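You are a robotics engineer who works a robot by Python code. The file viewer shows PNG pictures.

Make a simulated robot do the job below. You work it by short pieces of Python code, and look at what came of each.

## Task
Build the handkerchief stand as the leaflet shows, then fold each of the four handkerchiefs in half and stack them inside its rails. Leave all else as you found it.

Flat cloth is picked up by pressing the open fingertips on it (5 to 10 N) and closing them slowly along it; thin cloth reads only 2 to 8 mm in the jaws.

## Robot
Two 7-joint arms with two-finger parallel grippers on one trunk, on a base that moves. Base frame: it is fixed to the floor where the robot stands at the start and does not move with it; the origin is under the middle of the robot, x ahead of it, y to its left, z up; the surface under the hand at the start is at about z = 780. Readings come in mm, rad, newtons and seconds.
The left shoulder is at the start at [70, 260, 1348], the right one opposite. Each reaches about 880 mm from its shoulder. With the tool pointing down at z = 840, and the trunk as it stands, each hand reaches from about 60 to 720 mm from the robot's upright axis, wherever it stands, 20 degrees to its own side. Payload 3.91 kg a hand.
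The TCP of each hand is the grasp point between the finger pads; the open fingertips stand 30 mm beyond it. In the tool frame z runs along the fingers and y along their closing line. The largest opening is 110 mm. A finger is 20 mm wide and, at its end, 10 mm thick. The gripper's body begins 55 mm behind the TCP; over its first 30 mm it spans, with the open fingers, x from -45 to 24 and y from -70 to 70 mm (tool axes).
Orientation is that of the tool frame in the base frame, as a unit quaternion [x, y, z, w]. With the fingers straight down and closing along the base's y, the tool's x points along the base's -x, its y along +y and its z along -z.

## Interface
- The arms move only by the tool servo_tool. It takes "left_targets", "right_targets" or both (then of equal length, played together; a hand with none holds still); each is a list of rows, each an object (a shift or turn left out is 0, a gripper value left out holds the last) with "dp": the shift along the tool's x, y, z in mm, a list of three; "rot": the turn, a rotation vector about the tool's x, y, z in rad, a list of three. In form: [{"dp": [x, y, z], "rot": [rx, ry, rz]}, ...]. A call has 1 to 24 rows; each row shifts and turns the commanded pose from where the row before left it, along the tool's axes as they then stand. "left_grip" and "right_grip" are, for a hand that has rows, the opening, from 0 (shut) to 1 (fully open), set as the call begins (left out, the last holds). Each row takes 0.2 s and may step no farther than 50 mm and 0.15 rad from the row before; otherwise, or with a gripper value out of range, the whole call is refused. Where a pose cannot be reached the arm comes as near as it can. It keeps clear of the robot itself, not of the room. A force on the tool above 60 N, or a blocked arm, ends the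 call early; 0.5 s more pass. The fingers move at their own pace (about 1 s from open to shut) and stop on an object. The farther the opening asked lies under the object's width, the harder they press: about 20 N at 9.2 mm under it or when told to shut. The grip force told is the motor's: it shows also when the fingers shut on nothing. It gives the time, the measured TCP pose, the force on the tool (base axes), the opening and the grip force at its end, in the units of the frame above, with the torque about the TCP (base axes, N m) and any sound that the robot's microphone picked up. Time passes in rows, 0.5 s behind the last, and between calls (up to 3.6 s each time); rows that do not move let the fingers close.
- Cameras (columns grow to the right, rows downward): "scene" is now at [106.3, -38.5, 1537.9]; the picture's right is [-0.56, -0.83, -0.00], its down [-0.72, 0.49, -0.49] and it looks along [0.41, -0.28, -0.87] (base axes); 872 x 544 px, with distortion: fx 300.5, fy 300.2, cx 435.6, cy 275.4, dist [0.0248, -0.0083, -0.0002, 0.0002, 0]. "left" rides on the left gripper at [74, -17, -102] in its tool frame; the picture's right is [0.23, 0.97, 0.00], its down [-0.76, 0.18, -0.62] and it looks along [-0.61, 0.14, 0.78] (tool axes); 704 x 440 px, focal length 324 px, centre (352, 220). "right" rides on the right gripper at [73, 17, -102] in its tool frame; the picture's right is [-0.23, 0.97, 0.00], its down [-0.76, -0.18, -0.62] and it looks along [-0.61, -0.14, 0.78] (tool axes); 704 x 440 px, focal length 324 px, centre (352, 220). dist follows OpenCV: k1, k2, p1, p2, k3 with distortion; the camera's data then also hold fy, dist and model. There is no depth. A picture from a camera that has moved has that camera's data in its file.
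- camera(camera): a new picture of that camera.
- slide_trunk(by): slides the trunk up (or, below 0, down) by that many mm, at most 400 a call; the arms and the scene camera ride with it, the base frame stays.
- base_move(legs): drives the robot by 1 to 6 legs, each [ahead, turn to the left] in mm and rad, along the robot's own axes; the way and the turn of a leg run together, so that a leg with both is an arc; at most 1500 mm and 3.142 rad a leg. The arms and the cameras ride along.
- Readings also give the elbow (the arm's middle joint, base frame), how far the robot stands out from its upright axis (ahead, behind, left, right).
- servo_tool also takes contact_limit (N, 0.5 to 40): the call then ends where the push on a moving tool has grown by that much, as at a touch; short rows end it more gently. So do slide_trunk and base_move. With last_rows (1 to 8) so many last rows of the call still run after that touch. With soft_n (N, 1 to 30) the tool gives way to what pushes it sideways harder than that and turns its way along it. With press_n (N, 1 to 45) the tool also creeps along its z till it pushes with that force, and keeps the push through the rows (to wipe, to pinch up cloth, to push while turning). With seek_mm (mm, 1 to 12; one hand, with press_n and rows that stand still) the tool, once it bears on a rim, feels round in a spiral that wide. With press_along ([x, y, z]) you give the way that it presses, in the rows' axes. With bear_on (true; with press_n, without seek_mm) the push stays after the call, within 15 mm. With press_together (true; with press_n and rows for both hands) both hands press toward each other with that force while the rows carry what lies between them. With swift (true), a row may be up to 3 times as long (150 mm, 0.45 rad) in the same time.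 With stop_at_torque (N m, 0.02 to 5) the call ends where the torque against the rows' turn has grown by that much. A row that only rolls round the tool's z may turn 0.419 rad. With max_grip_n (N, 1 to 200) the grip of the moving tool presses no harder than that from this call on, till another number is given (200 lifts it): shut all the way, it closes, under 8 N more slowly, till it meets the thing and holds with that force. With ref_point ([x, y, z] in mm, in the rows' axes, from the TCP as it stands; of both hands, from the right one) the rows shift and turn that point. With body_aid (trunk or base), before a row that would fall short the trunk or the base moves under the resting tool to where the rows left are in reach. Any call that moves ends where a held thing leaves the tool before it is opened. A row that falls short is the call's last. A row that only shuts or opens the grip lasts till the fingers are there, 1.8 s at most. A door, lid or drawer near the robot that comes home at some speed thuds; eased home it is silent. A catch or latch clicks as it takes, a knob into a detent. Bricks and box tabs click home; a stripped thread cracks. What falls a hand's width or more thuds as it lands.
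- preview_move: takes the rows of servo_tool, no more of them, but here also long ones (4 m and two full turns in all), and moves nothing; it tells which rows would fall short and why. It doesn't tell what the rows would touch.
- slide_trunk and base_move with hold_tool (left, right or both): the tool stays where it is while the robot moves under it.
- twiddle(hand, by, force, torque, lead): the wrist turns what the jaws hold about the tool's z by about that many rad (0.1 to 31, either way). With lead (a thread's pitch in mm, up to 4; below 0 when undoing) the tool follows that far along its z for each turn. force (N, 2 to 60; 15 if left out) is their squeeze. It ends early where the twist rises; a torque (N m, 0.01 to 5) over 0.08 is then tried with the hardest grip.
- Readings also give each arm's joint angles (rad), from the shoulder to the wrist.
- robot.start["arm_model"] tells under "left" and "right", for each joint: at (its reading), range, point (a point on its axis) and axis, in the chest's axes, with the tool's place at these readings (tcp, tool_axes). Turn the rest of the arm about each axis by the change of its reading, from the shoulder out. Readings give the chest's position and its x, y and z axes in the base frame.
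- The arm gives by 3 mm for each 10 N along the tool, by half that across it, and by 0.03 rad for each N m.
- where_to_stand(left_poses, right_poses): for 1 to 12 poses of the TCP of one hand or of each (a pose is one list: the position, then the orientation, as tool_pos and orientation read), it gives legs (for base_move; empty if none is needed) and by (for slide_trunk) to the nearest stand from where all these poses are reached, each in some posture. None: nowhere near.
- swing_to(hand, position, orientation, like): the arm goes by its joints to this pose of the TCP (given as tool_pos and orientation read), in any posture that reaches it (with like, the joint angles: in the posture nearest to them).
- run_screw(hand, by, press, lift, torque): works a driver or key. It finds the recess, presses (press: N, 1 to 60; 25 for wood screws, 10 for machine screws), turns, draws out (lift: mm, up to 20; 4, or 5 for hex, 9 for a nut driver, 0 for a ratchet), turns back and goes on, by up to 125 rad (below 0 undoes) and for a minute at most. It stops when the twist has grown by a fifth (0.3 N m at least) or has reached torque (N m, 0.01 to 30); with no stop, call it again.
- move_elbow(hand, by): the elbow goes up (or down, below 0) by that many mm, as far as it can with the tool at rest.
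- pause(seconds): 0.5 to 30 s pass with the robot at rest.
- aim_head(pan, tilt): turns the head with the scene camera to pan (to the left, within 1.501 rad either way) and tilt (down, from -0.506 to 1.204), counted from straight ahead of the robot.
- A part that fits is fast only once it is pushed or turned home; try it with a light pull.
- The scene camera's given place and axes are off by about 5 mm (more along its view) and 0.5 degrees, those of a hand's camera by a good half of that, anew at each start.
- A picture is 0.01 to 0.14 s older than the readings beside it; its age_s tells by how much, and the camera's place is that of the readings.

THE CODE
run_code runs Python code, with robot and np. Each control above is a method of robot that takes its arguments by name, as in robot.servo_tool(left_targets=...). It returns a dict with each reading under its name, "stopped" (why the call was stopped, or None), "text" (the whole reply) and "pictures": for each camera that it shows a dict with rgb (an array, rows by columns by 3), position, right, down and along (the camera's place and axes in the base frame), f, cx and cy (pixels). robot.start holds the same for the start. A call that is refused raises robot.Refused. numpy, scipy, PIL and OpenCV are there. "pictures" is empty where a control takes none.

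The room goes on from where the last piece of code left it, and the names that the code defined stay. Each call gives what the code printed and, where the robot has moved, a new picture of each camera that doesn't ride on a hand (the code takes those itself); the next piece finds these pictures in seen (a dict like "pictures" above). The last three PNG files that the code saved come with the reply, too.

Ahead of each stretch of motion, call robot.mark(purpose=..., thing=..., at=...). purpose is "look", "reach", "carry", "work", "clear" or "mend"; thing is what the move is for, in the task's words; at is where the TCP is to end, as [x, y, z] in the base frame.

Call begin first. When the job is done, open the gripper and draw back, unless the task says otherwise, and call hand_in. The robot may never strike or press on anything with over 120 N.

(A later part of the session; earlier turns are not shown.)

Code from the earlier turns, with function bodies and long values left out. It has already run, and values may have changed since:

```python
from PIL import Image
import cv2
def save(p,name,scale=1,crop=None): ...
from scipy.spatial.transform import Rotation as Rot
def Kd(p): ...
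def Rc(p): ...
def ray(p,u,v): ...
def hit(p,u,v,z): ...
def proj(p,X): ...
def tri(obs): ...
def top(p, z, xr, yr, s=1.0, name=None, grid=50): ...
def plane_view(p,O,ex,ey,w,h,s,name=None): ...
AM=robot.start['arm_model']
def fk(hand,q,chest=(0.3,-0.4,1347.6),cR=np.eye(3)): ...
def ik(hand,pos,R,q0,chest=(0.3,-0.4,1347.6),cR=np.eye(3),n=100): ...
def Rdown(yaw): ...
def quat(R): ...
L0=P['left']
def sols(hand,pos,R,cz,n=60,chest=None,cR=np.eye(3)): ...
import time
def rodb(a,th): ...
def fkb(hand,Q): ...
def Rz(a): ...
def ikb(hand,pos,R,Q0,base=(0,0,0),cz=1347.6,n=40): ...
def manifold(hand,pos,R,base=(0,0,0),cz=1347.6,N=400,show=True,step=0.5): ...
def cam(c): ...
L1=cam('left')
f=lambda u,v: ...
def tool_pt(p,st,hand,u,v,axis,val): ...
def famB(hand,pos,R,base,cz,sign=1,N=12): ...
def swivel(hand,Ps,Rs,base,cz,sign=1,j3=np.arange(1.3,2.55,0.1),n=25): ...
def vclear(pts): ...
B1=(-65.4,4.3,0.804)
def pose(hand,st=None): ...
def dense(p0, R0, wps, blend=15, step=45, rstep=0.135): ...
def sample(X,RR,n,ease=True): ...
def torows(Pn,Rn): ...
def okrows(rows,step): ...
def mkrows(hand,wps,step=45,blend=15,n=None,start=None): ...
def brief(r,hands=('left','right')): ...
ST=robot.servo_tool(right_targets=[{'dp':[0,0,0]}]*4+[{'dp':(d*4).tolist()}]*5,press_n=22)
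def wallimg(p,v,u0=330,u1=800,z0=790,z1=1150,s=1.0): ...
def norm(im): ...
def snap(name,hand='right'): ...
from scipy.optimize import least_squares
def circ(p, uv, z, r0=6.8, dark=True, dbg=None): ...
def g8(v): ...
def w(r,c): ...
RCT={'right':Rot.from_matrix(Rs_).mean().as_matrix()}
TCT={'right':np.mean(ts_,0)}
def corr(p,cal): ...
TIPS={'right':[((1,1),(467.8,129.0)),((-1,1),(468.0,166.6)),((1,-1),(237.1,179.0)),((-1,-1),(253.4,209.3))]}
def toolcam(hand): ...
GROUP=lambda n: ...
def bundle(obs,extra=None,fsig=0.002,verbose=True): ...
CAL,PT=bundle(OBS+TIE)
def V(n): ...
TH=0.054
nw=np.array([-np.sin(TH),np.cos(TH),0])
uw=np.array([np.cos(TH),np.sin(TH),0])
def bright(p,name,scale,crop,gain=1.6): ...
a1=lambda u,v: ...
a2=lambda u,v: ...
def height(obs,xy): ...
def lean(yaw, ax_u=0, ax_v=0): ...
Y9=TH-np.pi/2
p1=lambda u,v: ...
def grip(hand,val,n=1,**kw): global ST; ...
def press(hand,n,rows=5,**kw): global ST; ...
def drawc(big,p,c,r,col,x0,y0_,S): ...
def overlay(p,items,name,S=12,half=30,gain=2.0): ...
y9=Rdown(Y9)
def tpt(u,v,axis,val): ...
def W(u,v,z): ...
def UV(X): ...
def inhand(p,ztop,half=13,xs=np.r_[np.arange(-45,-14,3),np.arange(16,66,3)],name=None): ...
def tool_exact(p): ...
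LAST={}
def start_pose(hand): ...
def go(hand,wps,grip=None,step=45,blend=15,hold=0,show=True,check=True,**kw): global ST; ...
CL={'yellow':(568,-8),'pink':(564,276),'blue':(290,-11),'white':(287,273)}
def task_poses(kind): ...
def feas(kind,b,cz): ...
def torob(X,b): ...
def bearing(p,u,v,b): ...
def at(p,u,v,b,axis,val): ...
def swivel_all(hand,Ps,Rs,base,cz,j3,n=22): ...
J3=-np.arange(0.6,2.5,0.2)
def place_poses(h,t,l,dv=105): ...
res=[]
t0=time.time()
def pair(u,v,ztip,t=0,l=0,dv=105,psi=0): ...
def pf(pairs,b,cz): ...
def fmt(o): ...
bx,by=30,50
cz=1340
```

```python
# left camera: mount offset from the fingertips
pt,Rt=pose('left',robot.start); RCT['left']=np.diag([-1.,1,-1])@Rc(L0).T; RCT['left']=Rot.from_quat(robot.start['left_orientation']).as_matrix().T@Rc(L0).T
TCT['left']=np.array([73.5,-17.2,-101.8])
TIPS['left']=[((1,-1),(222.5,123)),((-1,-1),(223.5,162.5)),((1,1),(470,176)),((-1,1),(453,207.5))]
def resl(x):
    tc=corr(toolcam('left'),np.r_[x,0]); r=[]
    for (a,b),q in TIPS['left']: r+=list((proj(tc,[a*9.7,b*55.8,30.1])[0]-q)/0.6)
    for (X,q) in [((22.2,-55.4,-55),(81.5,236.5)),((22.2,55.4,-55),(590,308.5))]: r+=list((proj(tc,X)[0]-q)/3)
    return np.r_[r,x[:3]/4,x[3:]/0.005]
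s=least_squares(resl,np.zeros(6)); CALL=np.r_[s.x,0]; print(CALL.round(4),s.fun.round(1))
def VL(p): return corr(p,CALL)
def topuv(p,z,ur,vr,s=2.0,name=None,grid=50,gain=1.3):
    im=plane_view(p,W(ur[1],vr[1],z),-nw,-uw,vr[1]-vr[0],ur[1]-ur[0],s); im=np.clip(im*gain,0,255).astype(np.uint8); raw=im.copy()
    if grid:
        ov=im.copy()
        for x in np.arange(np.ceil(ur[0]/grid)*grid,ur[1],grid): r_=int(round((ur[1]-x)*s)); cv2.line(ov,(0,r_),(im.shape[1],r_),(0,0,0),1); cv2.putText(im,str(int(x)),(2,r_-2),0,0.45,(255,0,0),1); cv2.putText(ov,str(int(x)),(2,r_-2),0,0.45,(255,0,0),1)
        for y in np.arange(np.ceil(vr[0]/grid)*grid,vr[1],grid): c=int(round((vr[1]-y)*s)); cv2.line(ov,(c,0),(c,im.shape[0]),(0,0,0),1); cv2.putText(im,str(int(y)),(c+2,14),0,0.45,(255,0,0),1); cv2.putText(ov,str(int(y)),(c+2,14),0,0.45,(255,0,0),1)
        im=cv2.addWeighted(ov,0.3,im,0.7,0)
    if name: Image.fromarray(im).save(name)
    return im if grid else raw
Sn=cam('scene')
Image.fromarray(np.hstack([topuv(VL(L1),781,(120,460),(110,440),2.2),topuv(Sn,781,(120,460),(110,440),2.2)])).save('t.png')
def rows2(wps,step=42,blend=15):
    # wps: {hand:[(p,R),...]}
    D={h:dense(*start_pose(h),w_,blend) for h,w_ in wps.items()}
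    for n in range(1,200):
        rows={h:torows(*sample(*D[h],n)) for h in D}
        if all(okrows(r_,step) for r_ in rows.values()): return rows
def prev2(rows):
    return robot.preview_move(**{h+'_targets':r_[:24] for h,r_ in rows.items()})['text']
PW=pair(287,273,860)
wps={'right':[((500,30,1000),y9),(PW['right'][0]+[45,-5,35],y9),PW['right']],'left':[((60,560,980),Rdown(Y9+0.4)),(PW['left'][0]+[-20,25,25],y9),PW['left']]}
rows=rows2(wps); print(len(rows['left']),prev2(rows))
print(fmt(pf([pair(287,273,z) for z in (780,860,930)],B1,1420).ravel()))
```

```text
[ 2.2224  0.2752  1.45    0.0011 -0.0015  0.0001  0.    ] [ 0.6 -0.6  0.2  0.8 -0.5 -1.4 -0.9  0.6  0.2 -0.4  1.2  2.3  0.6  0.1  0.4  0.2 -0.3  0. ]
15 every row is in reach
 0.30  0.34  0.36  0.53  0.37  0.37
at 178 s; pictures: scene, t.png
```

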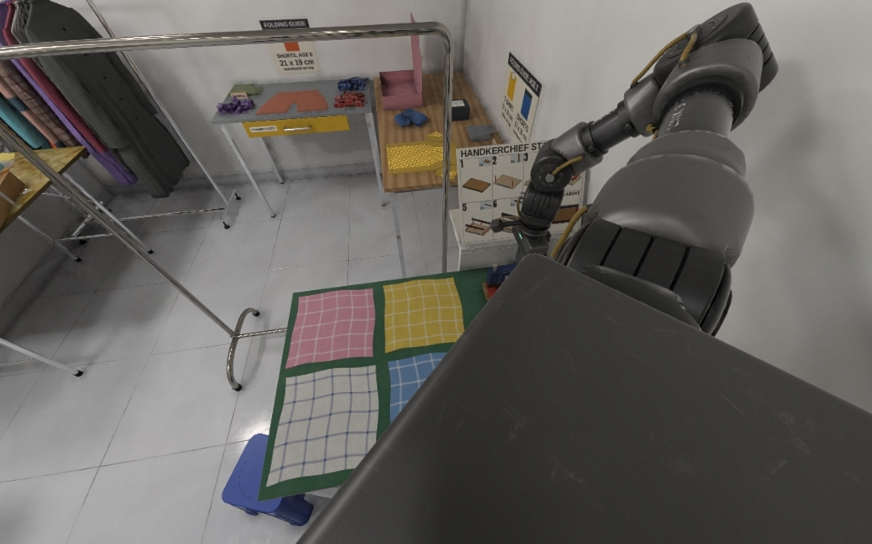

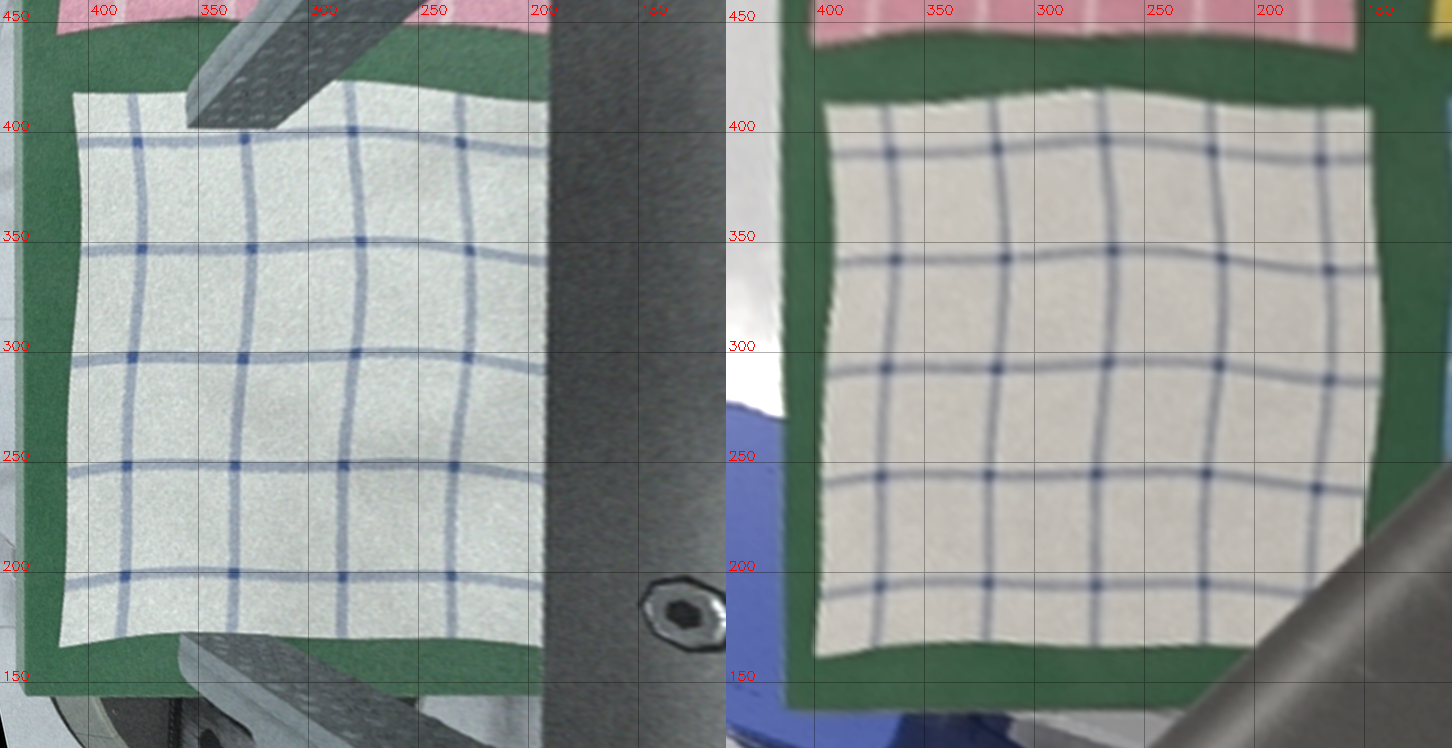

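```python
def go2(wps,grips=None,step=42,blend=15,hold=0,show=True,**kw):
    global ST
    rows=rows2(wps,step,blend)
    for h in rows: rows[h]=rows[h]+[{'dp':[0,0,0]}]*hold
    t=prev2(rows)
    if 'would fall short' in t: print('PREVIEW',t); raise RuntimeError('short')
    n=len(next(iter(rows.values())))
    for i in range(0,n,24):
        a={h+'_targets':r_[i:i+24] for h,r_ in rows.items()}
        if grips is not None: a.update({h+'_grip':grips for h in rows})
        ST=robot.servo_tool(**a,**kw)
        if ST['stopped']: break
    for h in wps:
        LAST.pop(h,None)
        if not ST['stopped']: LAST[h]=(np.array(wps[h][-1][0],float),wps[h][-1][1])
    if show: brief(ST); print('     uvz',UV(pose('left')[0]).round(1),UV(pose('right')[0]).round(1),'elbow-wall',(np.array(ST['right_elbow'])@nw+605).round())
    return ST
def both(*prs): return {h:[p[h] for p in prs] for h in ('left','right')}
PW=pair(291,279,880)
robot.mark(purpose="reach",thing="white handkerchief",at=W(290,174,811).tolist())
wps={'right':[((500,30,1010),y9),(PW['right'][0]+[45,-5,30],y9),PW['right']],'left':[((60,560,990),Rdown(Y9+0.4)),(PW['left'][0]+[-20,25,20],y9),PW['left']]}
go2(wps,grips=0.36,hold=1)
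robot.aim_head(pan=-0.1,tilt=0.9)
Lc=VL(cam('left')); Rc_=corr(cam('right'),CAL)
Image.fromarray(np.hstack([topuv(Lc,781,(120,460),(110,440),2.2),topuv(Rc_,781,(120,460),(10,340),2.2)])).save('t.png')
```

```text
t=181.4 stop=None base=[-65.5, 4.3, 0.804] cz=1419.5
 left: p=[270.1, 399.5, 909.6] yaw=-1.513 z=[ 0.002 -0.004 -1.   ] F=[0.1, 0.4, 0.0] T=[-0.05, 0.03, -0.01] w=39.3 g=0.0
     q=[1.258, -0.038, -1.997, 1.073, -1.063, -0.086, 0.41] el=[74.0, 457.0, 1292.0]
 right: p=[281.0, 189.9, 909.9] yaw=-1.518 z=[-0.003 -0.003 -1.   ] F=[-0.2, 0.4, -0.2] T=[-0.05, -0.02, 0.01] w=38.9 g=0.0
     q=[1.147, 0.281, -1.908, 1.777, -1.203, -0.485, -0.916] el=[459.0, 58.0, 1257.0]
 stops so far: 1, the hardest at 78 N
     uvz [291.3 384.3 909.6] [290.8 174.5 909.9] elbow-wall 638.0
at 183 s; pictures: scene, t.png
```

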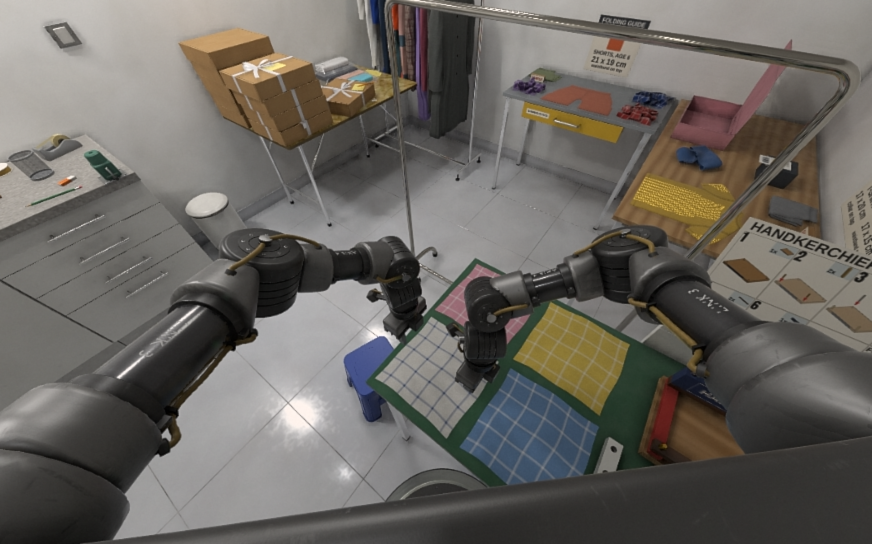

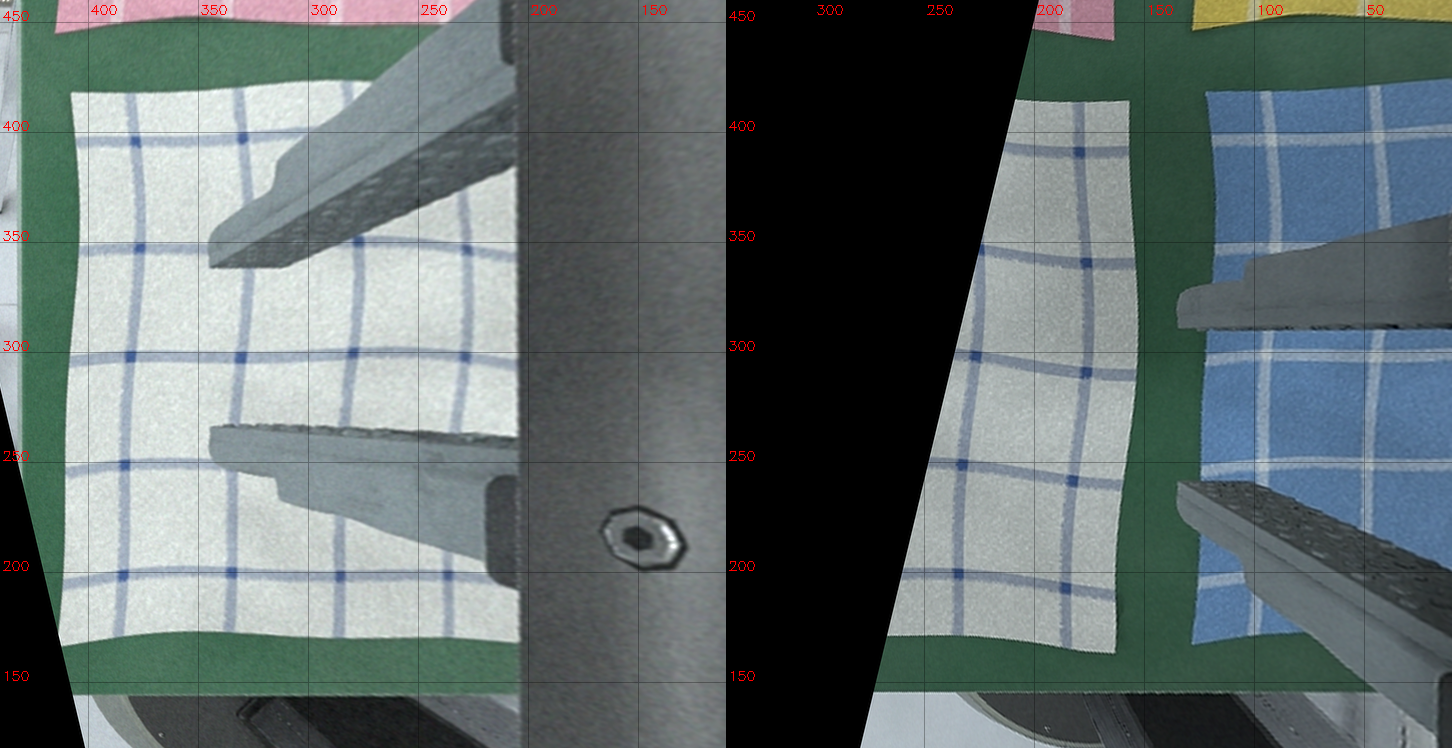

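```python
def still2(n,grips=None,**kw):
    global ST
    a={h+'_targets':[{'dp':[0,0,0]}]*n for h in ('left','right')}
    if grips is not None: a.update({h+'_grip':grips for h in ('left','right')})
    ST=robot.servo_tool(**a,**kw); LAST.clear(); brief(ST); print('     uvz',UV(pose('left')[0]).round(1),UV(pose('right')[0]).round(1)); return ST
def look2(name='a.png',crop=(150,0,560,300),gain=1.3):
    l=cam('left'); r_=cam('right')
    im=np.hstack([p['rgb'][crop[1]:crop[3],crop[0]:crop[2]] for p in (l,r_)])
    Image.fromarray(np.clip(im*gain,0,255).astype(np.uint8)).resize((im.shape[1]*2,im.shape[0]*2),Image.LANCZOS).save(name); return VL(l),corr(r_,CAL)
GL=W(293.3,387,0); GR=W(288.8,175,0)
go2({'left':[(GL+[0,0,816],y9)],'right':[(GR+[0,0,816],y9)]},step=30)
still2(5,press_n=7)
look2();
```

```text
t=184.3 stop=None base=[-65.4, 4.3, 0.804] cz=1419.6
 left: p=[272.2, 403.1, 815.8] yaw=-1.514 z=[-0.004  0.004 -1.   ] F=[0.2, 0.3, 0.2] T=[-0.03, 0.04, -0.01] w=39.3 g=0.1
     q=[1.049, -0.208, -2.135, 0.55, -0.913, 0.063, 0.182] el=[85.0, 381.0, 1223.0]
 right: p=[278.6, 190.6, 815.8] yaw=-1.517 z=[-0.006 -0.003 -1.   ] F=[-0.3, 0.1, 0.1] T=[-0.01, -0.03, 0.0] w=38.9 g=0.0
     q=[0.986, 0.234, -1.969, 1.471, -0.974, -0.506, -1.194] el=[427.0, 49.0, 1203.0]
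 stops so far: 1, the hardest at 78 N
     uvz [293.6 387.8 815.8] [288.5 175.3 815.8] elbow-wall 631.0
t=185.7 stop=None base=[-65.5, 4.3, 0.804] cz=1419.6
 left: p=[271.3, 402.8, 811.4] yaw=-1.513 z=[-0.002  0.007 -1.   ] F=[-1.0, 0.8, 7.5] T=[0.02, 0.04, 0.01] w=39.1 g=0.1
     q=[1.031, -0.225, -2.152, 0.503, -0.902, 0.082, 0.169] el=[86.0, 373.0, 1219.0]
 right: p=[278.2, 190.7, 810.7] yaw=-1.518 z=[-0.001 -0.004 -1.   ] F=[0.5, -0.5, 8.7] T=[-0.1, -0.06, 0.0] w=38.9 g=0.2
     q=[0.977, 0.229, -1.972, 1.449, -0.96, -0.504, -1.211] el=[424.0, 49.0, 1200.0]
 left_mean force: [-0.4, 0.45, 4.39]
 right_mean force: [0.26, -0.07, 4.39]
 stops so far: 1, the hardest at 78 N
     uvz [292.6 387.6 811.4] [288.1 175.4 810.7]
at 186 s; pictures: scene, a.png
```

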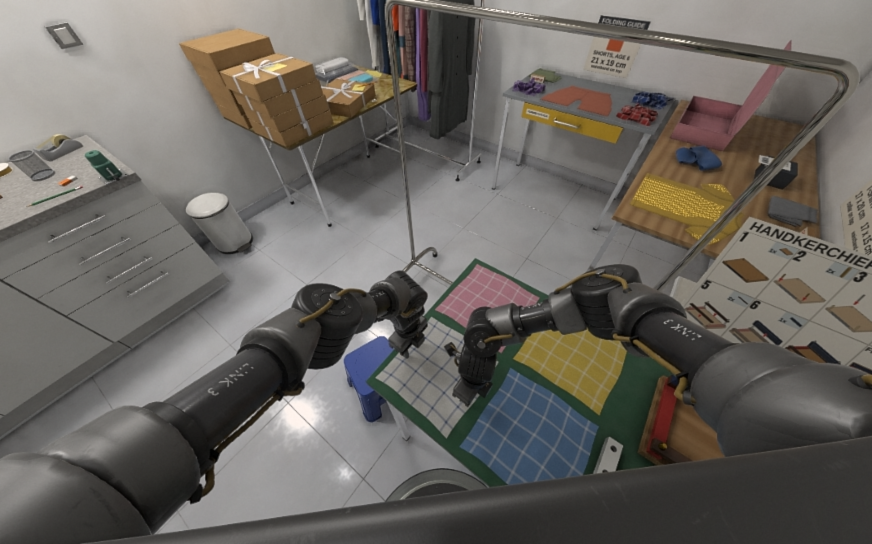

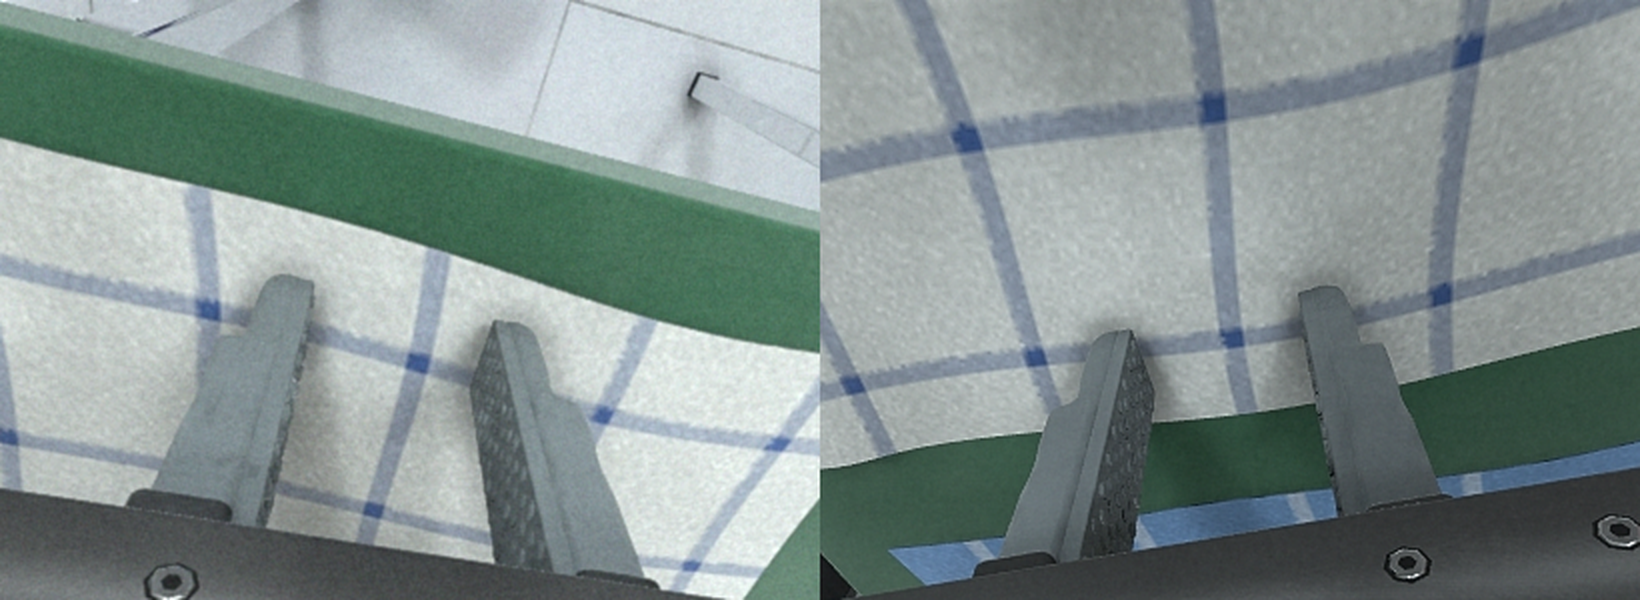

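```python
import inspect
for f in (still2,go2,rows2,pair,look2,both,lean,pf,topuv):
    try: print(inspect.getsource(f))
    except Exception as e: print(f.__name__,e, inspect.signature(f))
print(ST['text'])
look2('w0')
```

```text
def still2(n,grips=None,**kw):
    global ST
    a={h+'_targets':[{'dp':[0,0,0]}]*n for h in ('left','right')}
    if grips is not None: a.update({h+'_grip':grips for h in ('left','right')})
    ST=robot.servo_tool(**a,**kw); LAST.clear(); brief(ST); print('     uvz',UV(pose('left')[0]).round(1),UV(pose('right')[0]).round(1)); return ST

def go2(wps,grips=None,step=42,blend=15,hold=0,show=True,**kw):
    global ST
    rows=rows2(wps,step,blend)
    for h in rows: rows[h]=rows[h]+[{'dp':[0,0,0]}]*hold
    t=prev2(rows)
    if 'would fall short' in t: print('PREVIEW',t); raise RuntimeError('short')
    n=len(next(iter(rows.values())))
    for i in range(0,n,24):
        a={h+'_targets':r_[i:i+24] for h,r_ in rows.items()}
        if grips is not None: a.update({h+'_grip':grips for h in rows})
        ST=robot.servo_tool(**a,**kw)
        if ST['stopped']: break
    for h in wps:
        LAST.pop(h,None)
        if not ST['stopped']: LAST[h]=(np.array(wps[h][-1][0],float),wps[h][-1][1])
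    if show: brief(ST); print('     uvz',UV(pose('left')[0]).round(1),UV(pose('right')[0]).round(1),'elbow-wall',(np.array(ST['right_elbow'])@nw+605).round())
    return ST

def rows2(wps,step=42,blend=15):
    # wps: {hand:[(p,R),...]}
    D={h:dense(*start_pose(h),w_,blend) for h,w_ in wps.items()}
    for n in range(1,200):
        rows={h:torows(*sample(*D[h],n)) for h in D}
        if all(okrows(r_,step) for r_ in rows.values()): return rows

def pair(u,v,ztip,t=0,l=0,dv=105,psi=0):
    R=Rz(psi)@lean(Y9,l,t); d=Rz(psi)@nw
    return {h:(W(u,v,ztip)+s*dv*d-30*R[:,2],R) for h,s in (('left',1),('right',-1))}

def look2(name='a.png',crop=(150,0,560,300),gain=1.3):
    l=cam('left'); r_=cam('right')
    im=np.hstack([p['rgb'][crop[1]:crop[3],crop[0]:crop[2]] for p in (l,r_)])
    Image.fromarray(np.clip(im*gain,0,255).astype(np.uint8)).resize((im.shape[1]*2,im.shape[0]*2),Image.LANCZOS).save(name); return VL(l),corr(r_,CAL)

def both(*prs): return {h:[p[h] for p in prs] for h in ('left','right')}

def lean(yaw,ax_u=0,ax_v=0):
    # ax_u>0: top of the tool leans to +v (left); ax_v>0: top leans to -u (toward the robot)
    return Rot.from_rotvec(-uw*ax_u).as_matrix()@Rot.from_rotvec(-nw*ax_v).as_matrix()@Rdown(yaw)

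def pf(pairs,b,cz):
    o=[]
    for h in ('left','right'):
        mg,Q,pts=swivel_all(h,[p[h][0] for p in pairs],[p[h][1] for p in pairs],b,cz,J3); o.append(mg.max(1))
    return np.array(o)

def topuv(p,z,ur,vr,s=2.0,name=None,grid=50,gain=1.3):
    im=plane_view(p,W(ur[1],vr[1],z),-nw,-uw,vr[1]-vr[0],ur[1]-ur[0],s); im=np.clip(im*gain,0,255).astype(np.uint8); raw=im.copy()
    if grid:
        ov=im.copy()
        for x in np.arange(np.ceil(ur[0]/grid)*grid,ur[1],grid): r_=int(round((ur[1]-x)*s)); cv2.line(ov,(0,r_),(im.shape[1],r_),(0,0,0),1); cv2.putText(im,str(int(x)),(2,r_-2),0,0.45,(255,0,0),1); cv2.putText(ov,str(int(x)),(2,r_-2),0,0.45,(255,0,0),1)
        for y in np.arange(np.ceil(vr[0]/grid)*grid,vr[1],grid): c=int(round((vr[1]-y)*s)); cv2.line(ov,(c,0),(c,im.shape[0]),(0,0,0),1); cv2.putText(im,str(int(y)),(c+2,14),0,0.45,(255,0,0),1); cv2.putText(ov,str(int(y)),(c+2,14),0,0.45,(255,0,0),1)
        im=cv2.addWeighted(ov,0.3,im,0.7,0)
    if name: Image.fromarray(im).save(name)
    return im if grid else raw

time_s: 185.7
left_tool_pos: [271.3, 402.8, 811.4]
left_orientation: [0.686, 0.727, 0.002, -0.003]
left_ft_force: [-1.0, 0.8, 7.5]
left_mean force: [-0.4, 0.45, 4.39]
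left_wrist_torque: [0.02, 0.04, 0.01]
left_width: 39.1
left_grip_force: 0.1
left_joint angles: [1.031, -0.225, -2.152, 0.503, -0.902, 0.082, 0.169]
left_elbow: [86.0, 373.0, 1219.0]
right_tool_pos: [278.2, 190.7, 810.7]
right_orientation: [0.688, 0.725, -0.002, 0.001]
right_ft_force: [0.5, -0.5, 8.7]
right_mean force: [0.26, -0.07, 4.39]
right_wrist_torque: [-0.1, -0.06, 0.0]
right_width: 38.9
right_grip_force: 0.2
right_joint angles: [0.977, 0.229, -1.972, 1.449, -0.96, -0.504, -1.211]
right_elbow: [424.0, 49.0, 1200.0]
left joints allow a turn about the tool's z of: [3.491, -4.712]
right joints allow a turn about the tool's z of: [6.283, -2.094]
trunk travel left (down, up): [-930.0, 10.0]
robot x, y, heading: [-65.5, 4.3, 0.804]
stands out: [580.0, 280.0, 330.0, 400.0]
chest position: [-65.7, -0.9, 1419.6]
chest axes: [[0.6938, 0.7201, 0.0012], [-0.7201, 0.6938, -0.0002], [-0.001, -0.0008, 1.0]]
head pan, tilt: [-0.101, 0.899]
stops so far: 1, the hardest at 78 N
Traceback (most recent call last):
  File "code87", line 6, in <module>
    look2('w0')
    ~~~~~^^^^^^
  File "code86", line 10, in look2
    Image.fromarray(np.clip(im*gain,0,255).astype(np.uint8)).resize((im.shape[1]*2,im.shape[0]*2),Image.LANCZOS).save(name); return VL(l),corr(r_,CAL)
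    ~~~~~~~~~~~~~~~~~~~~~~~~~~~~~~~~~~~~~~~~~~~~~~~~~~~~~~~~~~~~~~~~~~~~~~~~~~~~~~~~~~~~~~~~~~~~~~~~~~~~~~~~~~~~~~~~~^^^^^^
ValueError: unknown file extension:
at 186 s; pictures: none, as the robot has not moved
```

```python
look2('w0.png')
robot.mark(purpose='reach',thing='white handkerchief',at=[float(x) for x in pose('right')[0]])
r=still2(8,grips=0.0,press_n=7,max_grip_n=7)
print(r['text'])
look2('w1.png')
```

```text
t=190.7 stop=None base=[-65.5, 4.3, 0.804] cz=1419.5
 left: p=[272.7, 402.4, 811.5] yaw=-1.518 z=[ 0.  0. -1.] F=[0.5, -1.0, 4.3] T=[0.0, 0.03, -0.01] w=2.3 g=7.0
     q=[1.03, -0.23, -2.149, 0.487, -0.906, 0.093, 0.155] el=[87.0, 371.0, 1218.0]
 right: p=[277.7, 190.5, 810.8] yaw=-1.517 z=[-0.006  0.003 -1.   ] F=[-1.2, 0.4, 7.9] T=[-0.06, -0.02, 0.0] w=2.3 g=7.9
     q=[0.977, 0.234, -1.972, 1.456, -0.951, -0.508, -1.215] el=[425.0, 47.0, 1200.0]
 left_mean force: [-0.12, -0.99, 7.0]
 right_mean force: [-0.82, 0.55, 6.77]
 stops so far: 1, the hardest at 78 N
     uvz [294.  387.1 811.5] [287.6 175.2 810.8]
time_s: 190.7
left_tool_pos: [272.7, 402.4, 811.5]
left_orientation: [0.688, 0.725, 0.0, 0.0]
left_ft_force: [0.5, -1.0, 4.3]
left_mean force: [-0.12, -0.99, 7.0]
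left_wrist_torque: [0.0, 0.03, -0.01]
left_width: 2.3
left_grip_force: 7.0
left_joint angles: [1.03, -0.23, -2.149, 0.487, -0.906, 0.093, 0.155]
left_elbow: [87.0, 371.0, 1218.0]
right_tool_pos: [277.7, 190.5, 810.8]
right_orientation: [0.688, 0.726, -0.001, -0.003]
right_ft_force: [-1.2, 0.4, 7.9]
right_mean force: [-0.82, 0.55, 6.77]
right_wrist_torque: [-0.06, -0.02, 0.0]
right_width: 2.3
right_grip_force: 7.9
right_joint angles: [0.977, 0.234, -1.972, 1.456, -0.951, -0.508, -1.215]
right_elbow: [425.0, 47.0, 1200.0]
left joints allow a turn about the tool's z of: [3.491, -4.712]
right joints allow a turn about the tool's z of: [6.283, -2.094]
trunk travel left (down, up): [-930.0, 10.0]
robot x, y, heading: [-65.5, 4.3, 0.804]
stands out: [580.0, 280.0, 330.0, 400.0]
chest position: [-65.3, -0.6, 1419.5]
chest axes: [[0.6938, 0.7201, 0.0008], [-0.7201, 0.6938, -0.0002], [-0.0007, -0.0005, 1.0]]
head pan, tilt: [-0.101, 0.899]
stops so far: 1, the hardest at 78 N
at 191 s; pictures: scene, w0.png, w1.png
```

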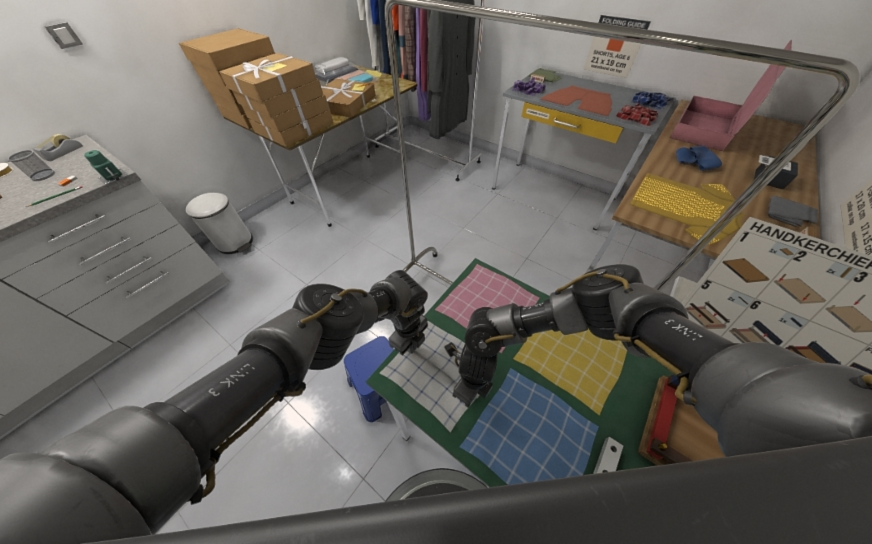

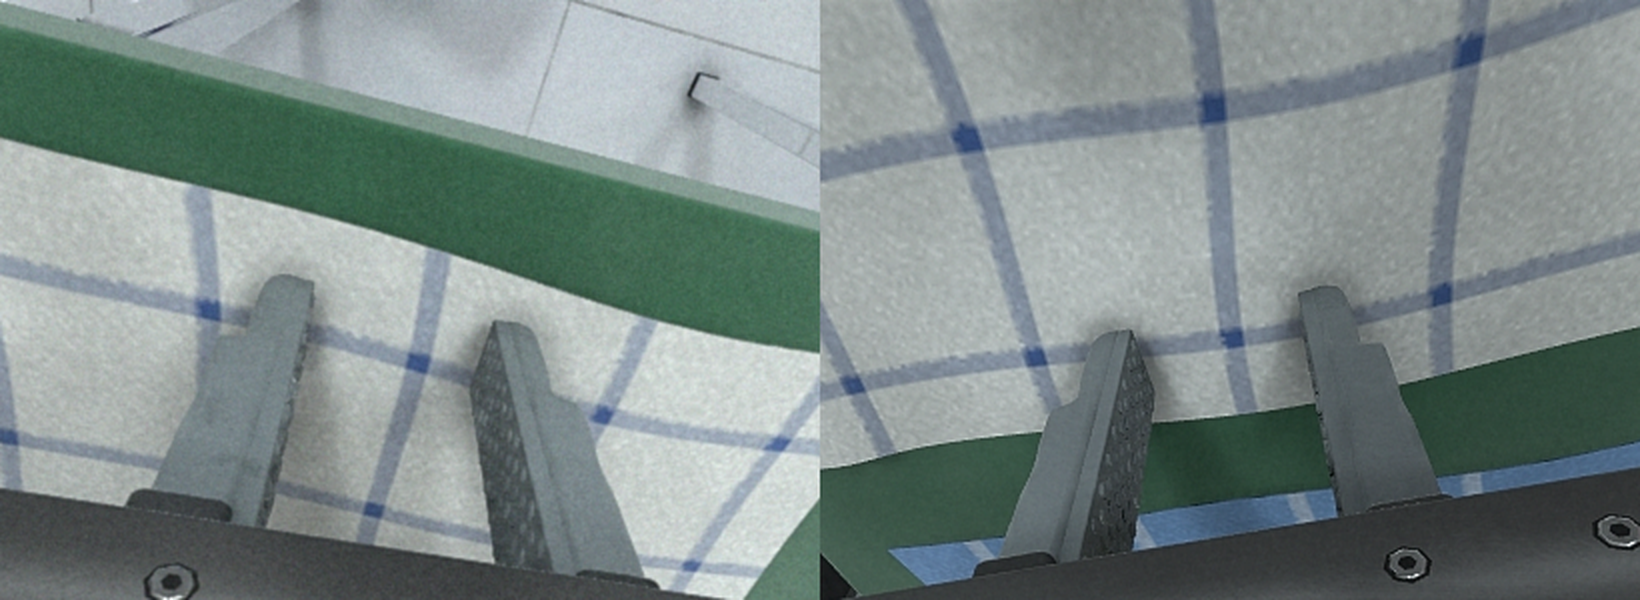

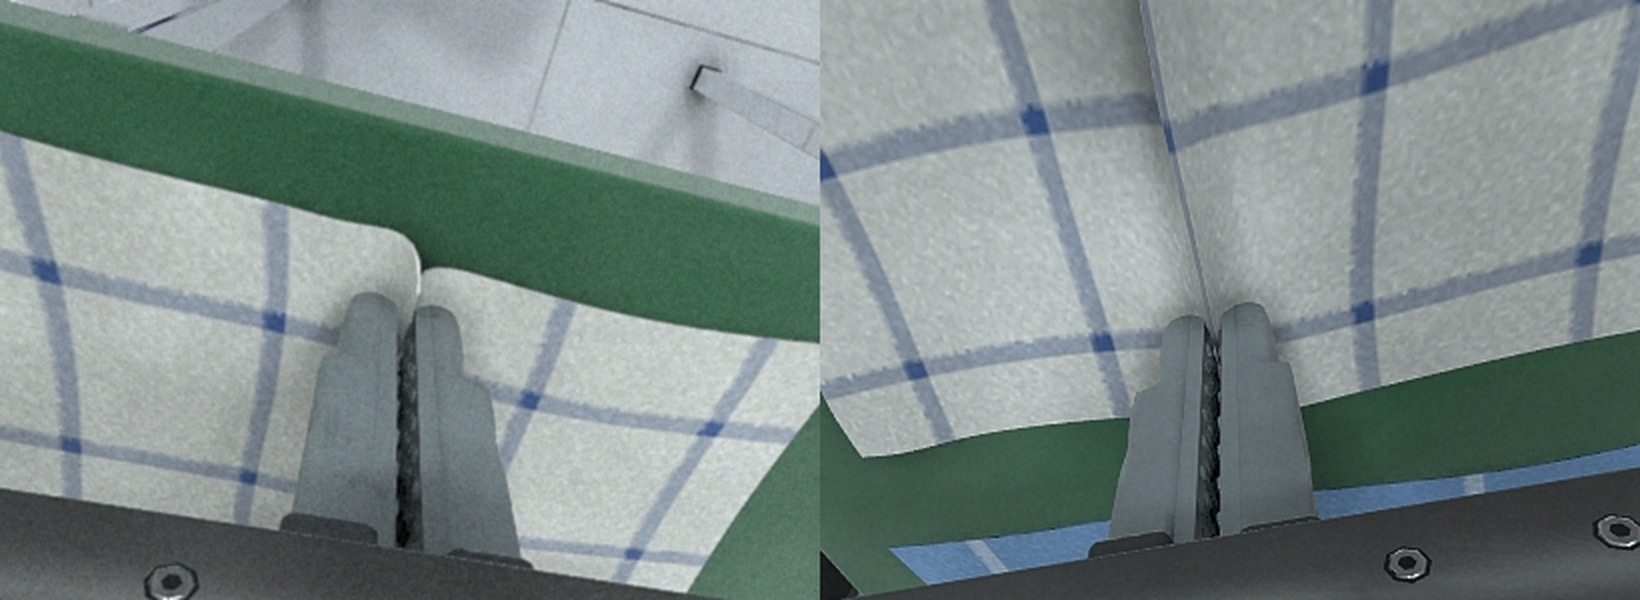

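```python
def midpose():
    (pl,Rl),(pr,Rr)=start_pose('left'),start_pose('right')
    tl,tr=pl+30*Rl[:,2],pr+30*Rr[:,2]
    Rm=Rot.from_matrix([Rl,Rr]).mean().as_matrix(); x=(tl-tr)/np.linalg.norm(tl-tr)
    z=Rm[:,2]-x*(Rm[:,2]@x); z/=np.linalg.norm(z); R=np.c_[x,np.cross(z,x),z]
    return (tl+tr)/2,R,np.linalg.norm(tl-tr)/2
def K(u,v,z,t=0,psi=0,l=0): return (W(u,v,z),Rz(psi)@lean(Y9,l,t))
def prows(keys,dv=None,step=42,blend=15,start=None,ret=False):
    if start is None:
        c0,R0,d0=midpose(); S={h:start_pose(h) for h in ('left','right')}
    else:
        c0,R0,d0=start; S={h:(c0+s*d0*R0[:,0]-30*R0[:,2],R0) for h,s in (('left',1),('right',-1))}
    dv=d0 if dv is None else dv
    X,RR=dense(c0,R0,keys,blend)
    for n in range(1,200):
        C,Rm=sample(X,RR,n); a=np.linspace(0,1,n+1); rows={};PP={}
        for h,s in (('left',1),('right',-1)):
            off=Rot.from_matrix(R0.T@S[h][1]).as_rotvec()
            Rh=np.array([Rm[i]@Rot.from_rotvec(off*(1-a[i])).as_matrix() for i in range(n+1)])
            Ph=np.array([C[i]+s*(d0+(dv-d0)*a[i])*Rm[i][:,0]-30*Rh[i][:,2] for i in range(n+1)])
            rows[h]=torows(Ph,Rh); PP[h]=(Ph,Rh)
        if all(okrows(r_,step) for r_ in rows.values()): return rows,PP
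def pgo(keys,dv=None,grips=None,step=42,blend=15,hold=0,**kw):
    global ST
    rows,PP=prows(keys,dv,step,blend)
    for h in rows: rows[h]=rows[h]+[{'dp':[0,0,0]}]*hold
    t=prev2(rows)
    if 'would fall short' in t: print('PREVIEW',t); raise RuntimeError('short')
    n=len(rows['left'])
    for i in range(0,n,24):
        a={h+'_targets':r_[i:i+24] for h,r_ in rows.items()}
        if grips is not None: a.update({h+'_grip':grips for h in rows})
        ST=robot.servo_tool(**a,**kw)
        if ST['stopped']: break
    LAST.clear()
    if not ST['stopped']:
        for h in rows: LAST[h]=(PP[h][0][-1],PP[h][1][-1])
    brief(ST); print('  rows',n,' tips uvz',*[UV(pose(h)[0]+30*pose(h)[1][:,2]).round(1) for h in ('left','right')],'elbow-wall',(np.array(ST['right_elbow'])@nw+605).round())
    return ST
c0,R0,d0=midpose(); print(UV(c0),R0.round(3),d0, lean(Y9,0,0).round(3))
psi0=np.arctan2(R0[1,0],R0[0,0])-np.arctan2(nw[1],nw[0]); print(psi0)
u0,v0,_=UV(c0)
rows,PP=prows([K(u0,v0,945,0,psi0)],step=30); print(len(rows['left']),prev2(rows))
robot.mark(purpose='work',thing='white handkerchief (fold in half)',at=[float(x) for x in PP['right'][0][-1]])
pgo([K(u0,v0,945,0,psi0)],grips=0.0,step=30,max_grip_n=200)
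look2('w2.png',crop=(0,0,704,440))
```

```text
[290.7157248  281.20900515 781.15029987] [[-0.023  1.    -0.003]
 [ 1.     0.023  0.003]
 [ 0.003 -0.003 -1.   ]] 105.937963265601 [[-0.054  0.999  0.   ]
 [ 0.999  0.054  0.   ]
 [ 0.     0.    -1.   ]]
-0.03121044458723654
7 every row is in reach
t=192.6 stop=None base=[-65.5, 4.3, 0.804] cz=1420.0
 left: p=[272.0, 402.6, 973.1] yaw=-1.541 z=[ 0.001  0.001 -1.   ] F=[0.6, -0.7, -0.1] T=[-0.04, 0.07, -0.01] w=2.3 g=7.1
     q=[1.347, 0.016, -1.883, 1.23, -1.199, -0.108, 0.454] el=[69.0, 479.0, 1327.0]
 right: p=[278.2, 191.0, 972.3] yaw=-1.543 z=[ 0.007 -0.001 -1.   ] F=[0.0, 0.7, -0.5] T=[0.04, 0.01, 0.0] w=2.3 g=7.4
     q=[1.326, 0.25, -1.969, 1.957, -1.234, -0.391, -0.677] el=[468.0, 83.0, 1318.0]
 stops so far: 1, the hardest at 78 N
  rows 7  tips uvz [293.4 387.4 943.1] [288.3 175.7 942.3] elbow-wall 663.0
at 193 s; pictures: scene
```

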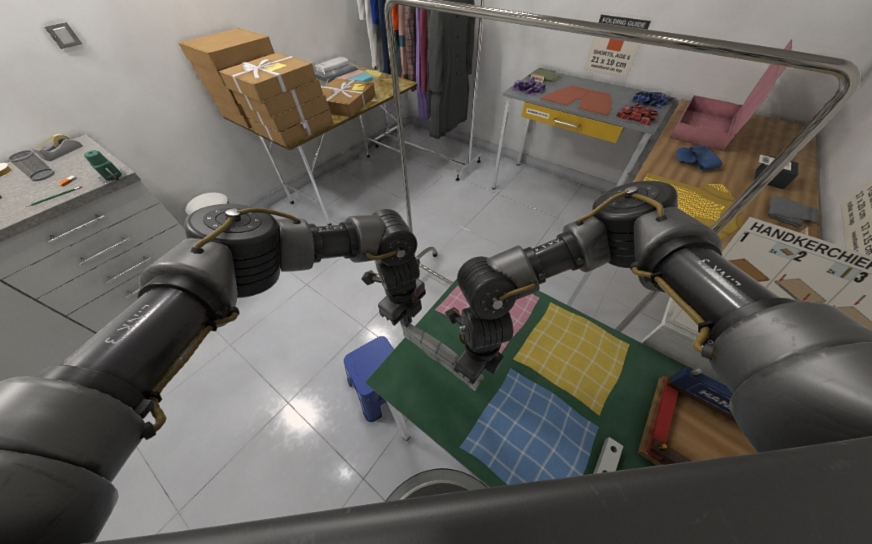

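```python
l=cam('left'); r_=cam('right'); s=cam('scene')
Image.fromarray(np.clip(np.hstack([l['rgb'],r_['rgb']])*1.3,0,255).astype(np.uint8)).save('w2.png')
bright(s,'s.png',5,(360,260,540,420),1.3)
```

```text
at 193 s; pictures: w2.png, s.png
```

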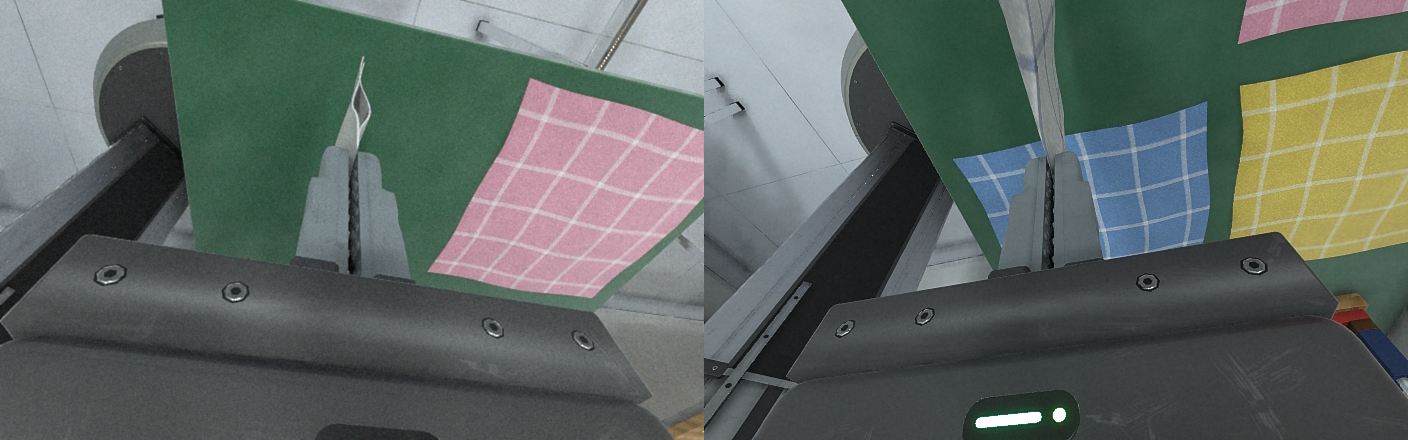

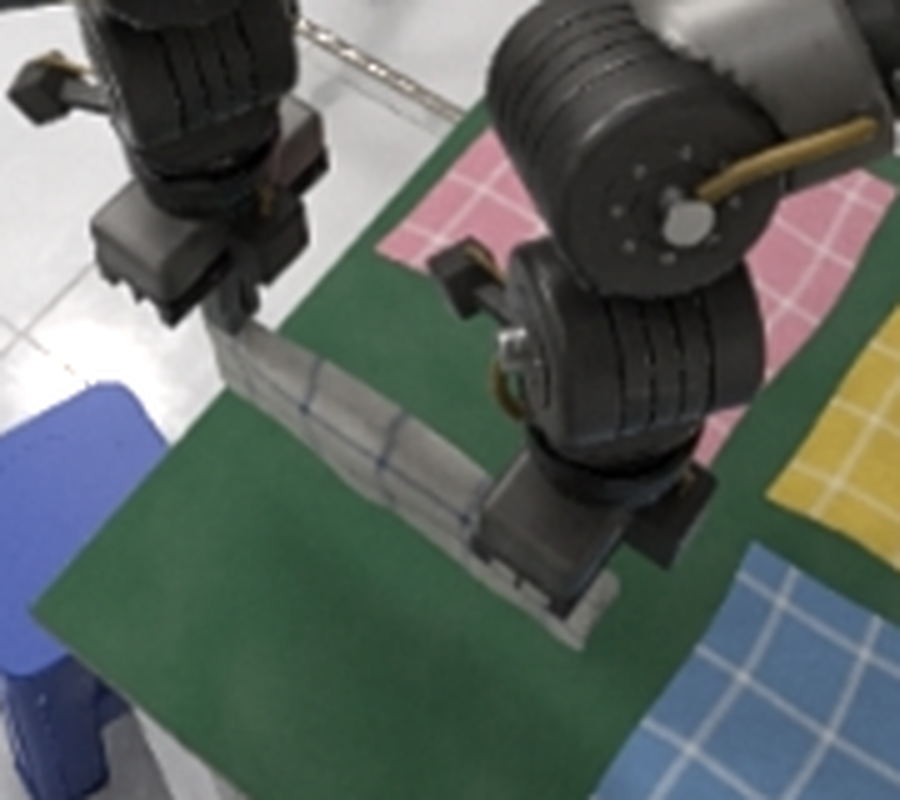

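```python
def carrykey(b,z,r=(520,30),prel=0.15,t=0.2):
    X=np.array([b[0],b[1],0])+Rz(b[2])@np.array([r[0],r[1],0]); u,v,_=UV(X)
    return K(u,v,z,t,b[2]+prel-TH)
b=ST['robot x, y, heading']; print(b)
for r_,prel in (((520,30),0.15),((500,0),-0.1),((480,-20),-0.3),((520,30),-0.2)):
    k=carrykey(b,1075,r_,prel)
    rows,PP=prows([k]); print(r_,prel,len(rows['left']),prev2(rows))
    for h in ('left','right'):
        mg,Q,pts=swivel_all(h,PP[h][0],PP[h][1],b,1420,J3); print('  ',h,fmt(mg.max(1)))
print(J3)
print({k:v for k,v in robot.preview_move(left_targets=rows['left'],right_targets=rows['right']).items() if k!='pictures'})
```

```text
[-65.5, 4.3, 0.804]
(520, 30) 0.15 8 every row is in reach
   left  0.35  0.37  0.37  0.37  0.37  0.37  0.37  0.37  0.37
   right  0.37  0.37  0.37  0.37  0.37  0.37  0.37  0.37  0.37
(500, 0) -0.1 6 every row is in reach
   left  0.35  0.37  0.37  0.37  0.37  0.37  0.37
   right  0.37  0.37  0.37  0.37  0.37  0.37  0.37
(480, -20) -0.3 5 every row is in reach
   left  0.35  0.37  0.37  0.38  0.37  0.37
   right  0.37  0.37  0.37  0.37  0.37  0.37
(520, 30) -0.2 6 every row is in reach
   left  0.35  0.37  0.37  0.38  0.37  0.37  0.37
   right  0.37  0.37  0.37  0.37  0.37  0.37  0.37
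[-0.6 -0.8 -1.  -1.2 -1.4 -1.6 -1.8 -2.  -2.2 -2.4]
{'stopped': None, 'text': 'every row is in reach', 'every row is in reach': ''}
at 193 s; pictures: scene
```

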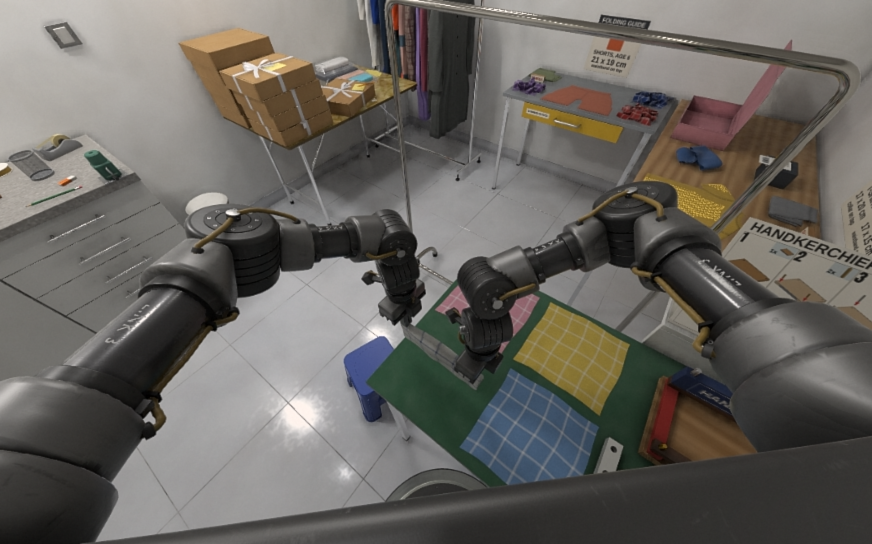

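```python
s=cam('scene')
foot=hit(s,414,263,90); print('foot',UV(foot))
o=np.array(s['position'])
def nearest_z(px,xy):
    d=ray(s,*px); d=d[1] if isinstance(d,tuple) else d
    t=((xy-o[:2])@d[:2])/(d[:2]@d[:2]); return o+t*d
print('top-left',UV(nearest_z((392,3),foot[:2])))
zt=nearest_z((392,3),foot[:2])[2]
for px in ((500,14),(700,43),(845,68)): print(UV(hit(s,*px,zt)))
```

```text
foot [1001.03197419 1000.45526321   90.        ]
top-left [1002.37420104  999.0337788  1394.379587  ]
[1090.81175104  644.67517357 1394.379587  ]
[1126.36345681  119.72057945 1394.379587  ]
[1129.58376244 -150.20493062 1394.379587  ]
at 193 s; pictures: none, as the robot has not moved
```

```python
k=carrykey(b,1075,(510,20),0.0)
rows,PP=prows([k])
robot.mark(purpose='carry',thing='white handkerchief',at=[float(x) for x in W(480,-500,840)])
pgo([k],grips=0.0)
for h in ('left','right'):
    e=torob(ST[h+'_elbow'],b); print(h,e.round(), 'after turn',UV(np.array([30,50,0])+Rz(-0.6)@e).round())
```

```text
t=194.8 stop=None base=[-65.5, 4.3, 0.804] cz=1418.8
 left: p=[193.8, 454.9, 1103.3] yaw=-0.768 z=[ 0.137  0.147 -0.98 ] F=[0.0, -0.4, -0.1] T=[0.02, -0.01, 0.01] w=2.3 g=6.7
     q=[1.672, 0.307, -1.932, 1.895, -1.229, -0.215, 1.567] el=[-10.0, 557.0, 1446.0]
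 right: p=[345.7, 308.8, 1102.6] yaw=-0.771 z=[ 0.137  0.138 -0.981] F=[-0.2, 0.2, -0.2] T=[-0.01, 0.01, 0.0] w=2.3 g=7.6
     q=[1.698, 0.168, -1.97, 1.817, -1.189, -0.162, -1.506] el=[458.0, 116.0, 1455.0]
 stops so far: 1, the hardest at 78 N
  rows 7  tips uvz [ 222.4  447.9 1073.9] [ 366.2  293.6 1073.2] elbow-wall 696.0
left [ 437.  344. 1446.] after turn [ 588.   55. 1446.]
right [ 444. -299. 1455.] after turn [ 203. -459. 1455.]
at 195 s; pictures: scene
```

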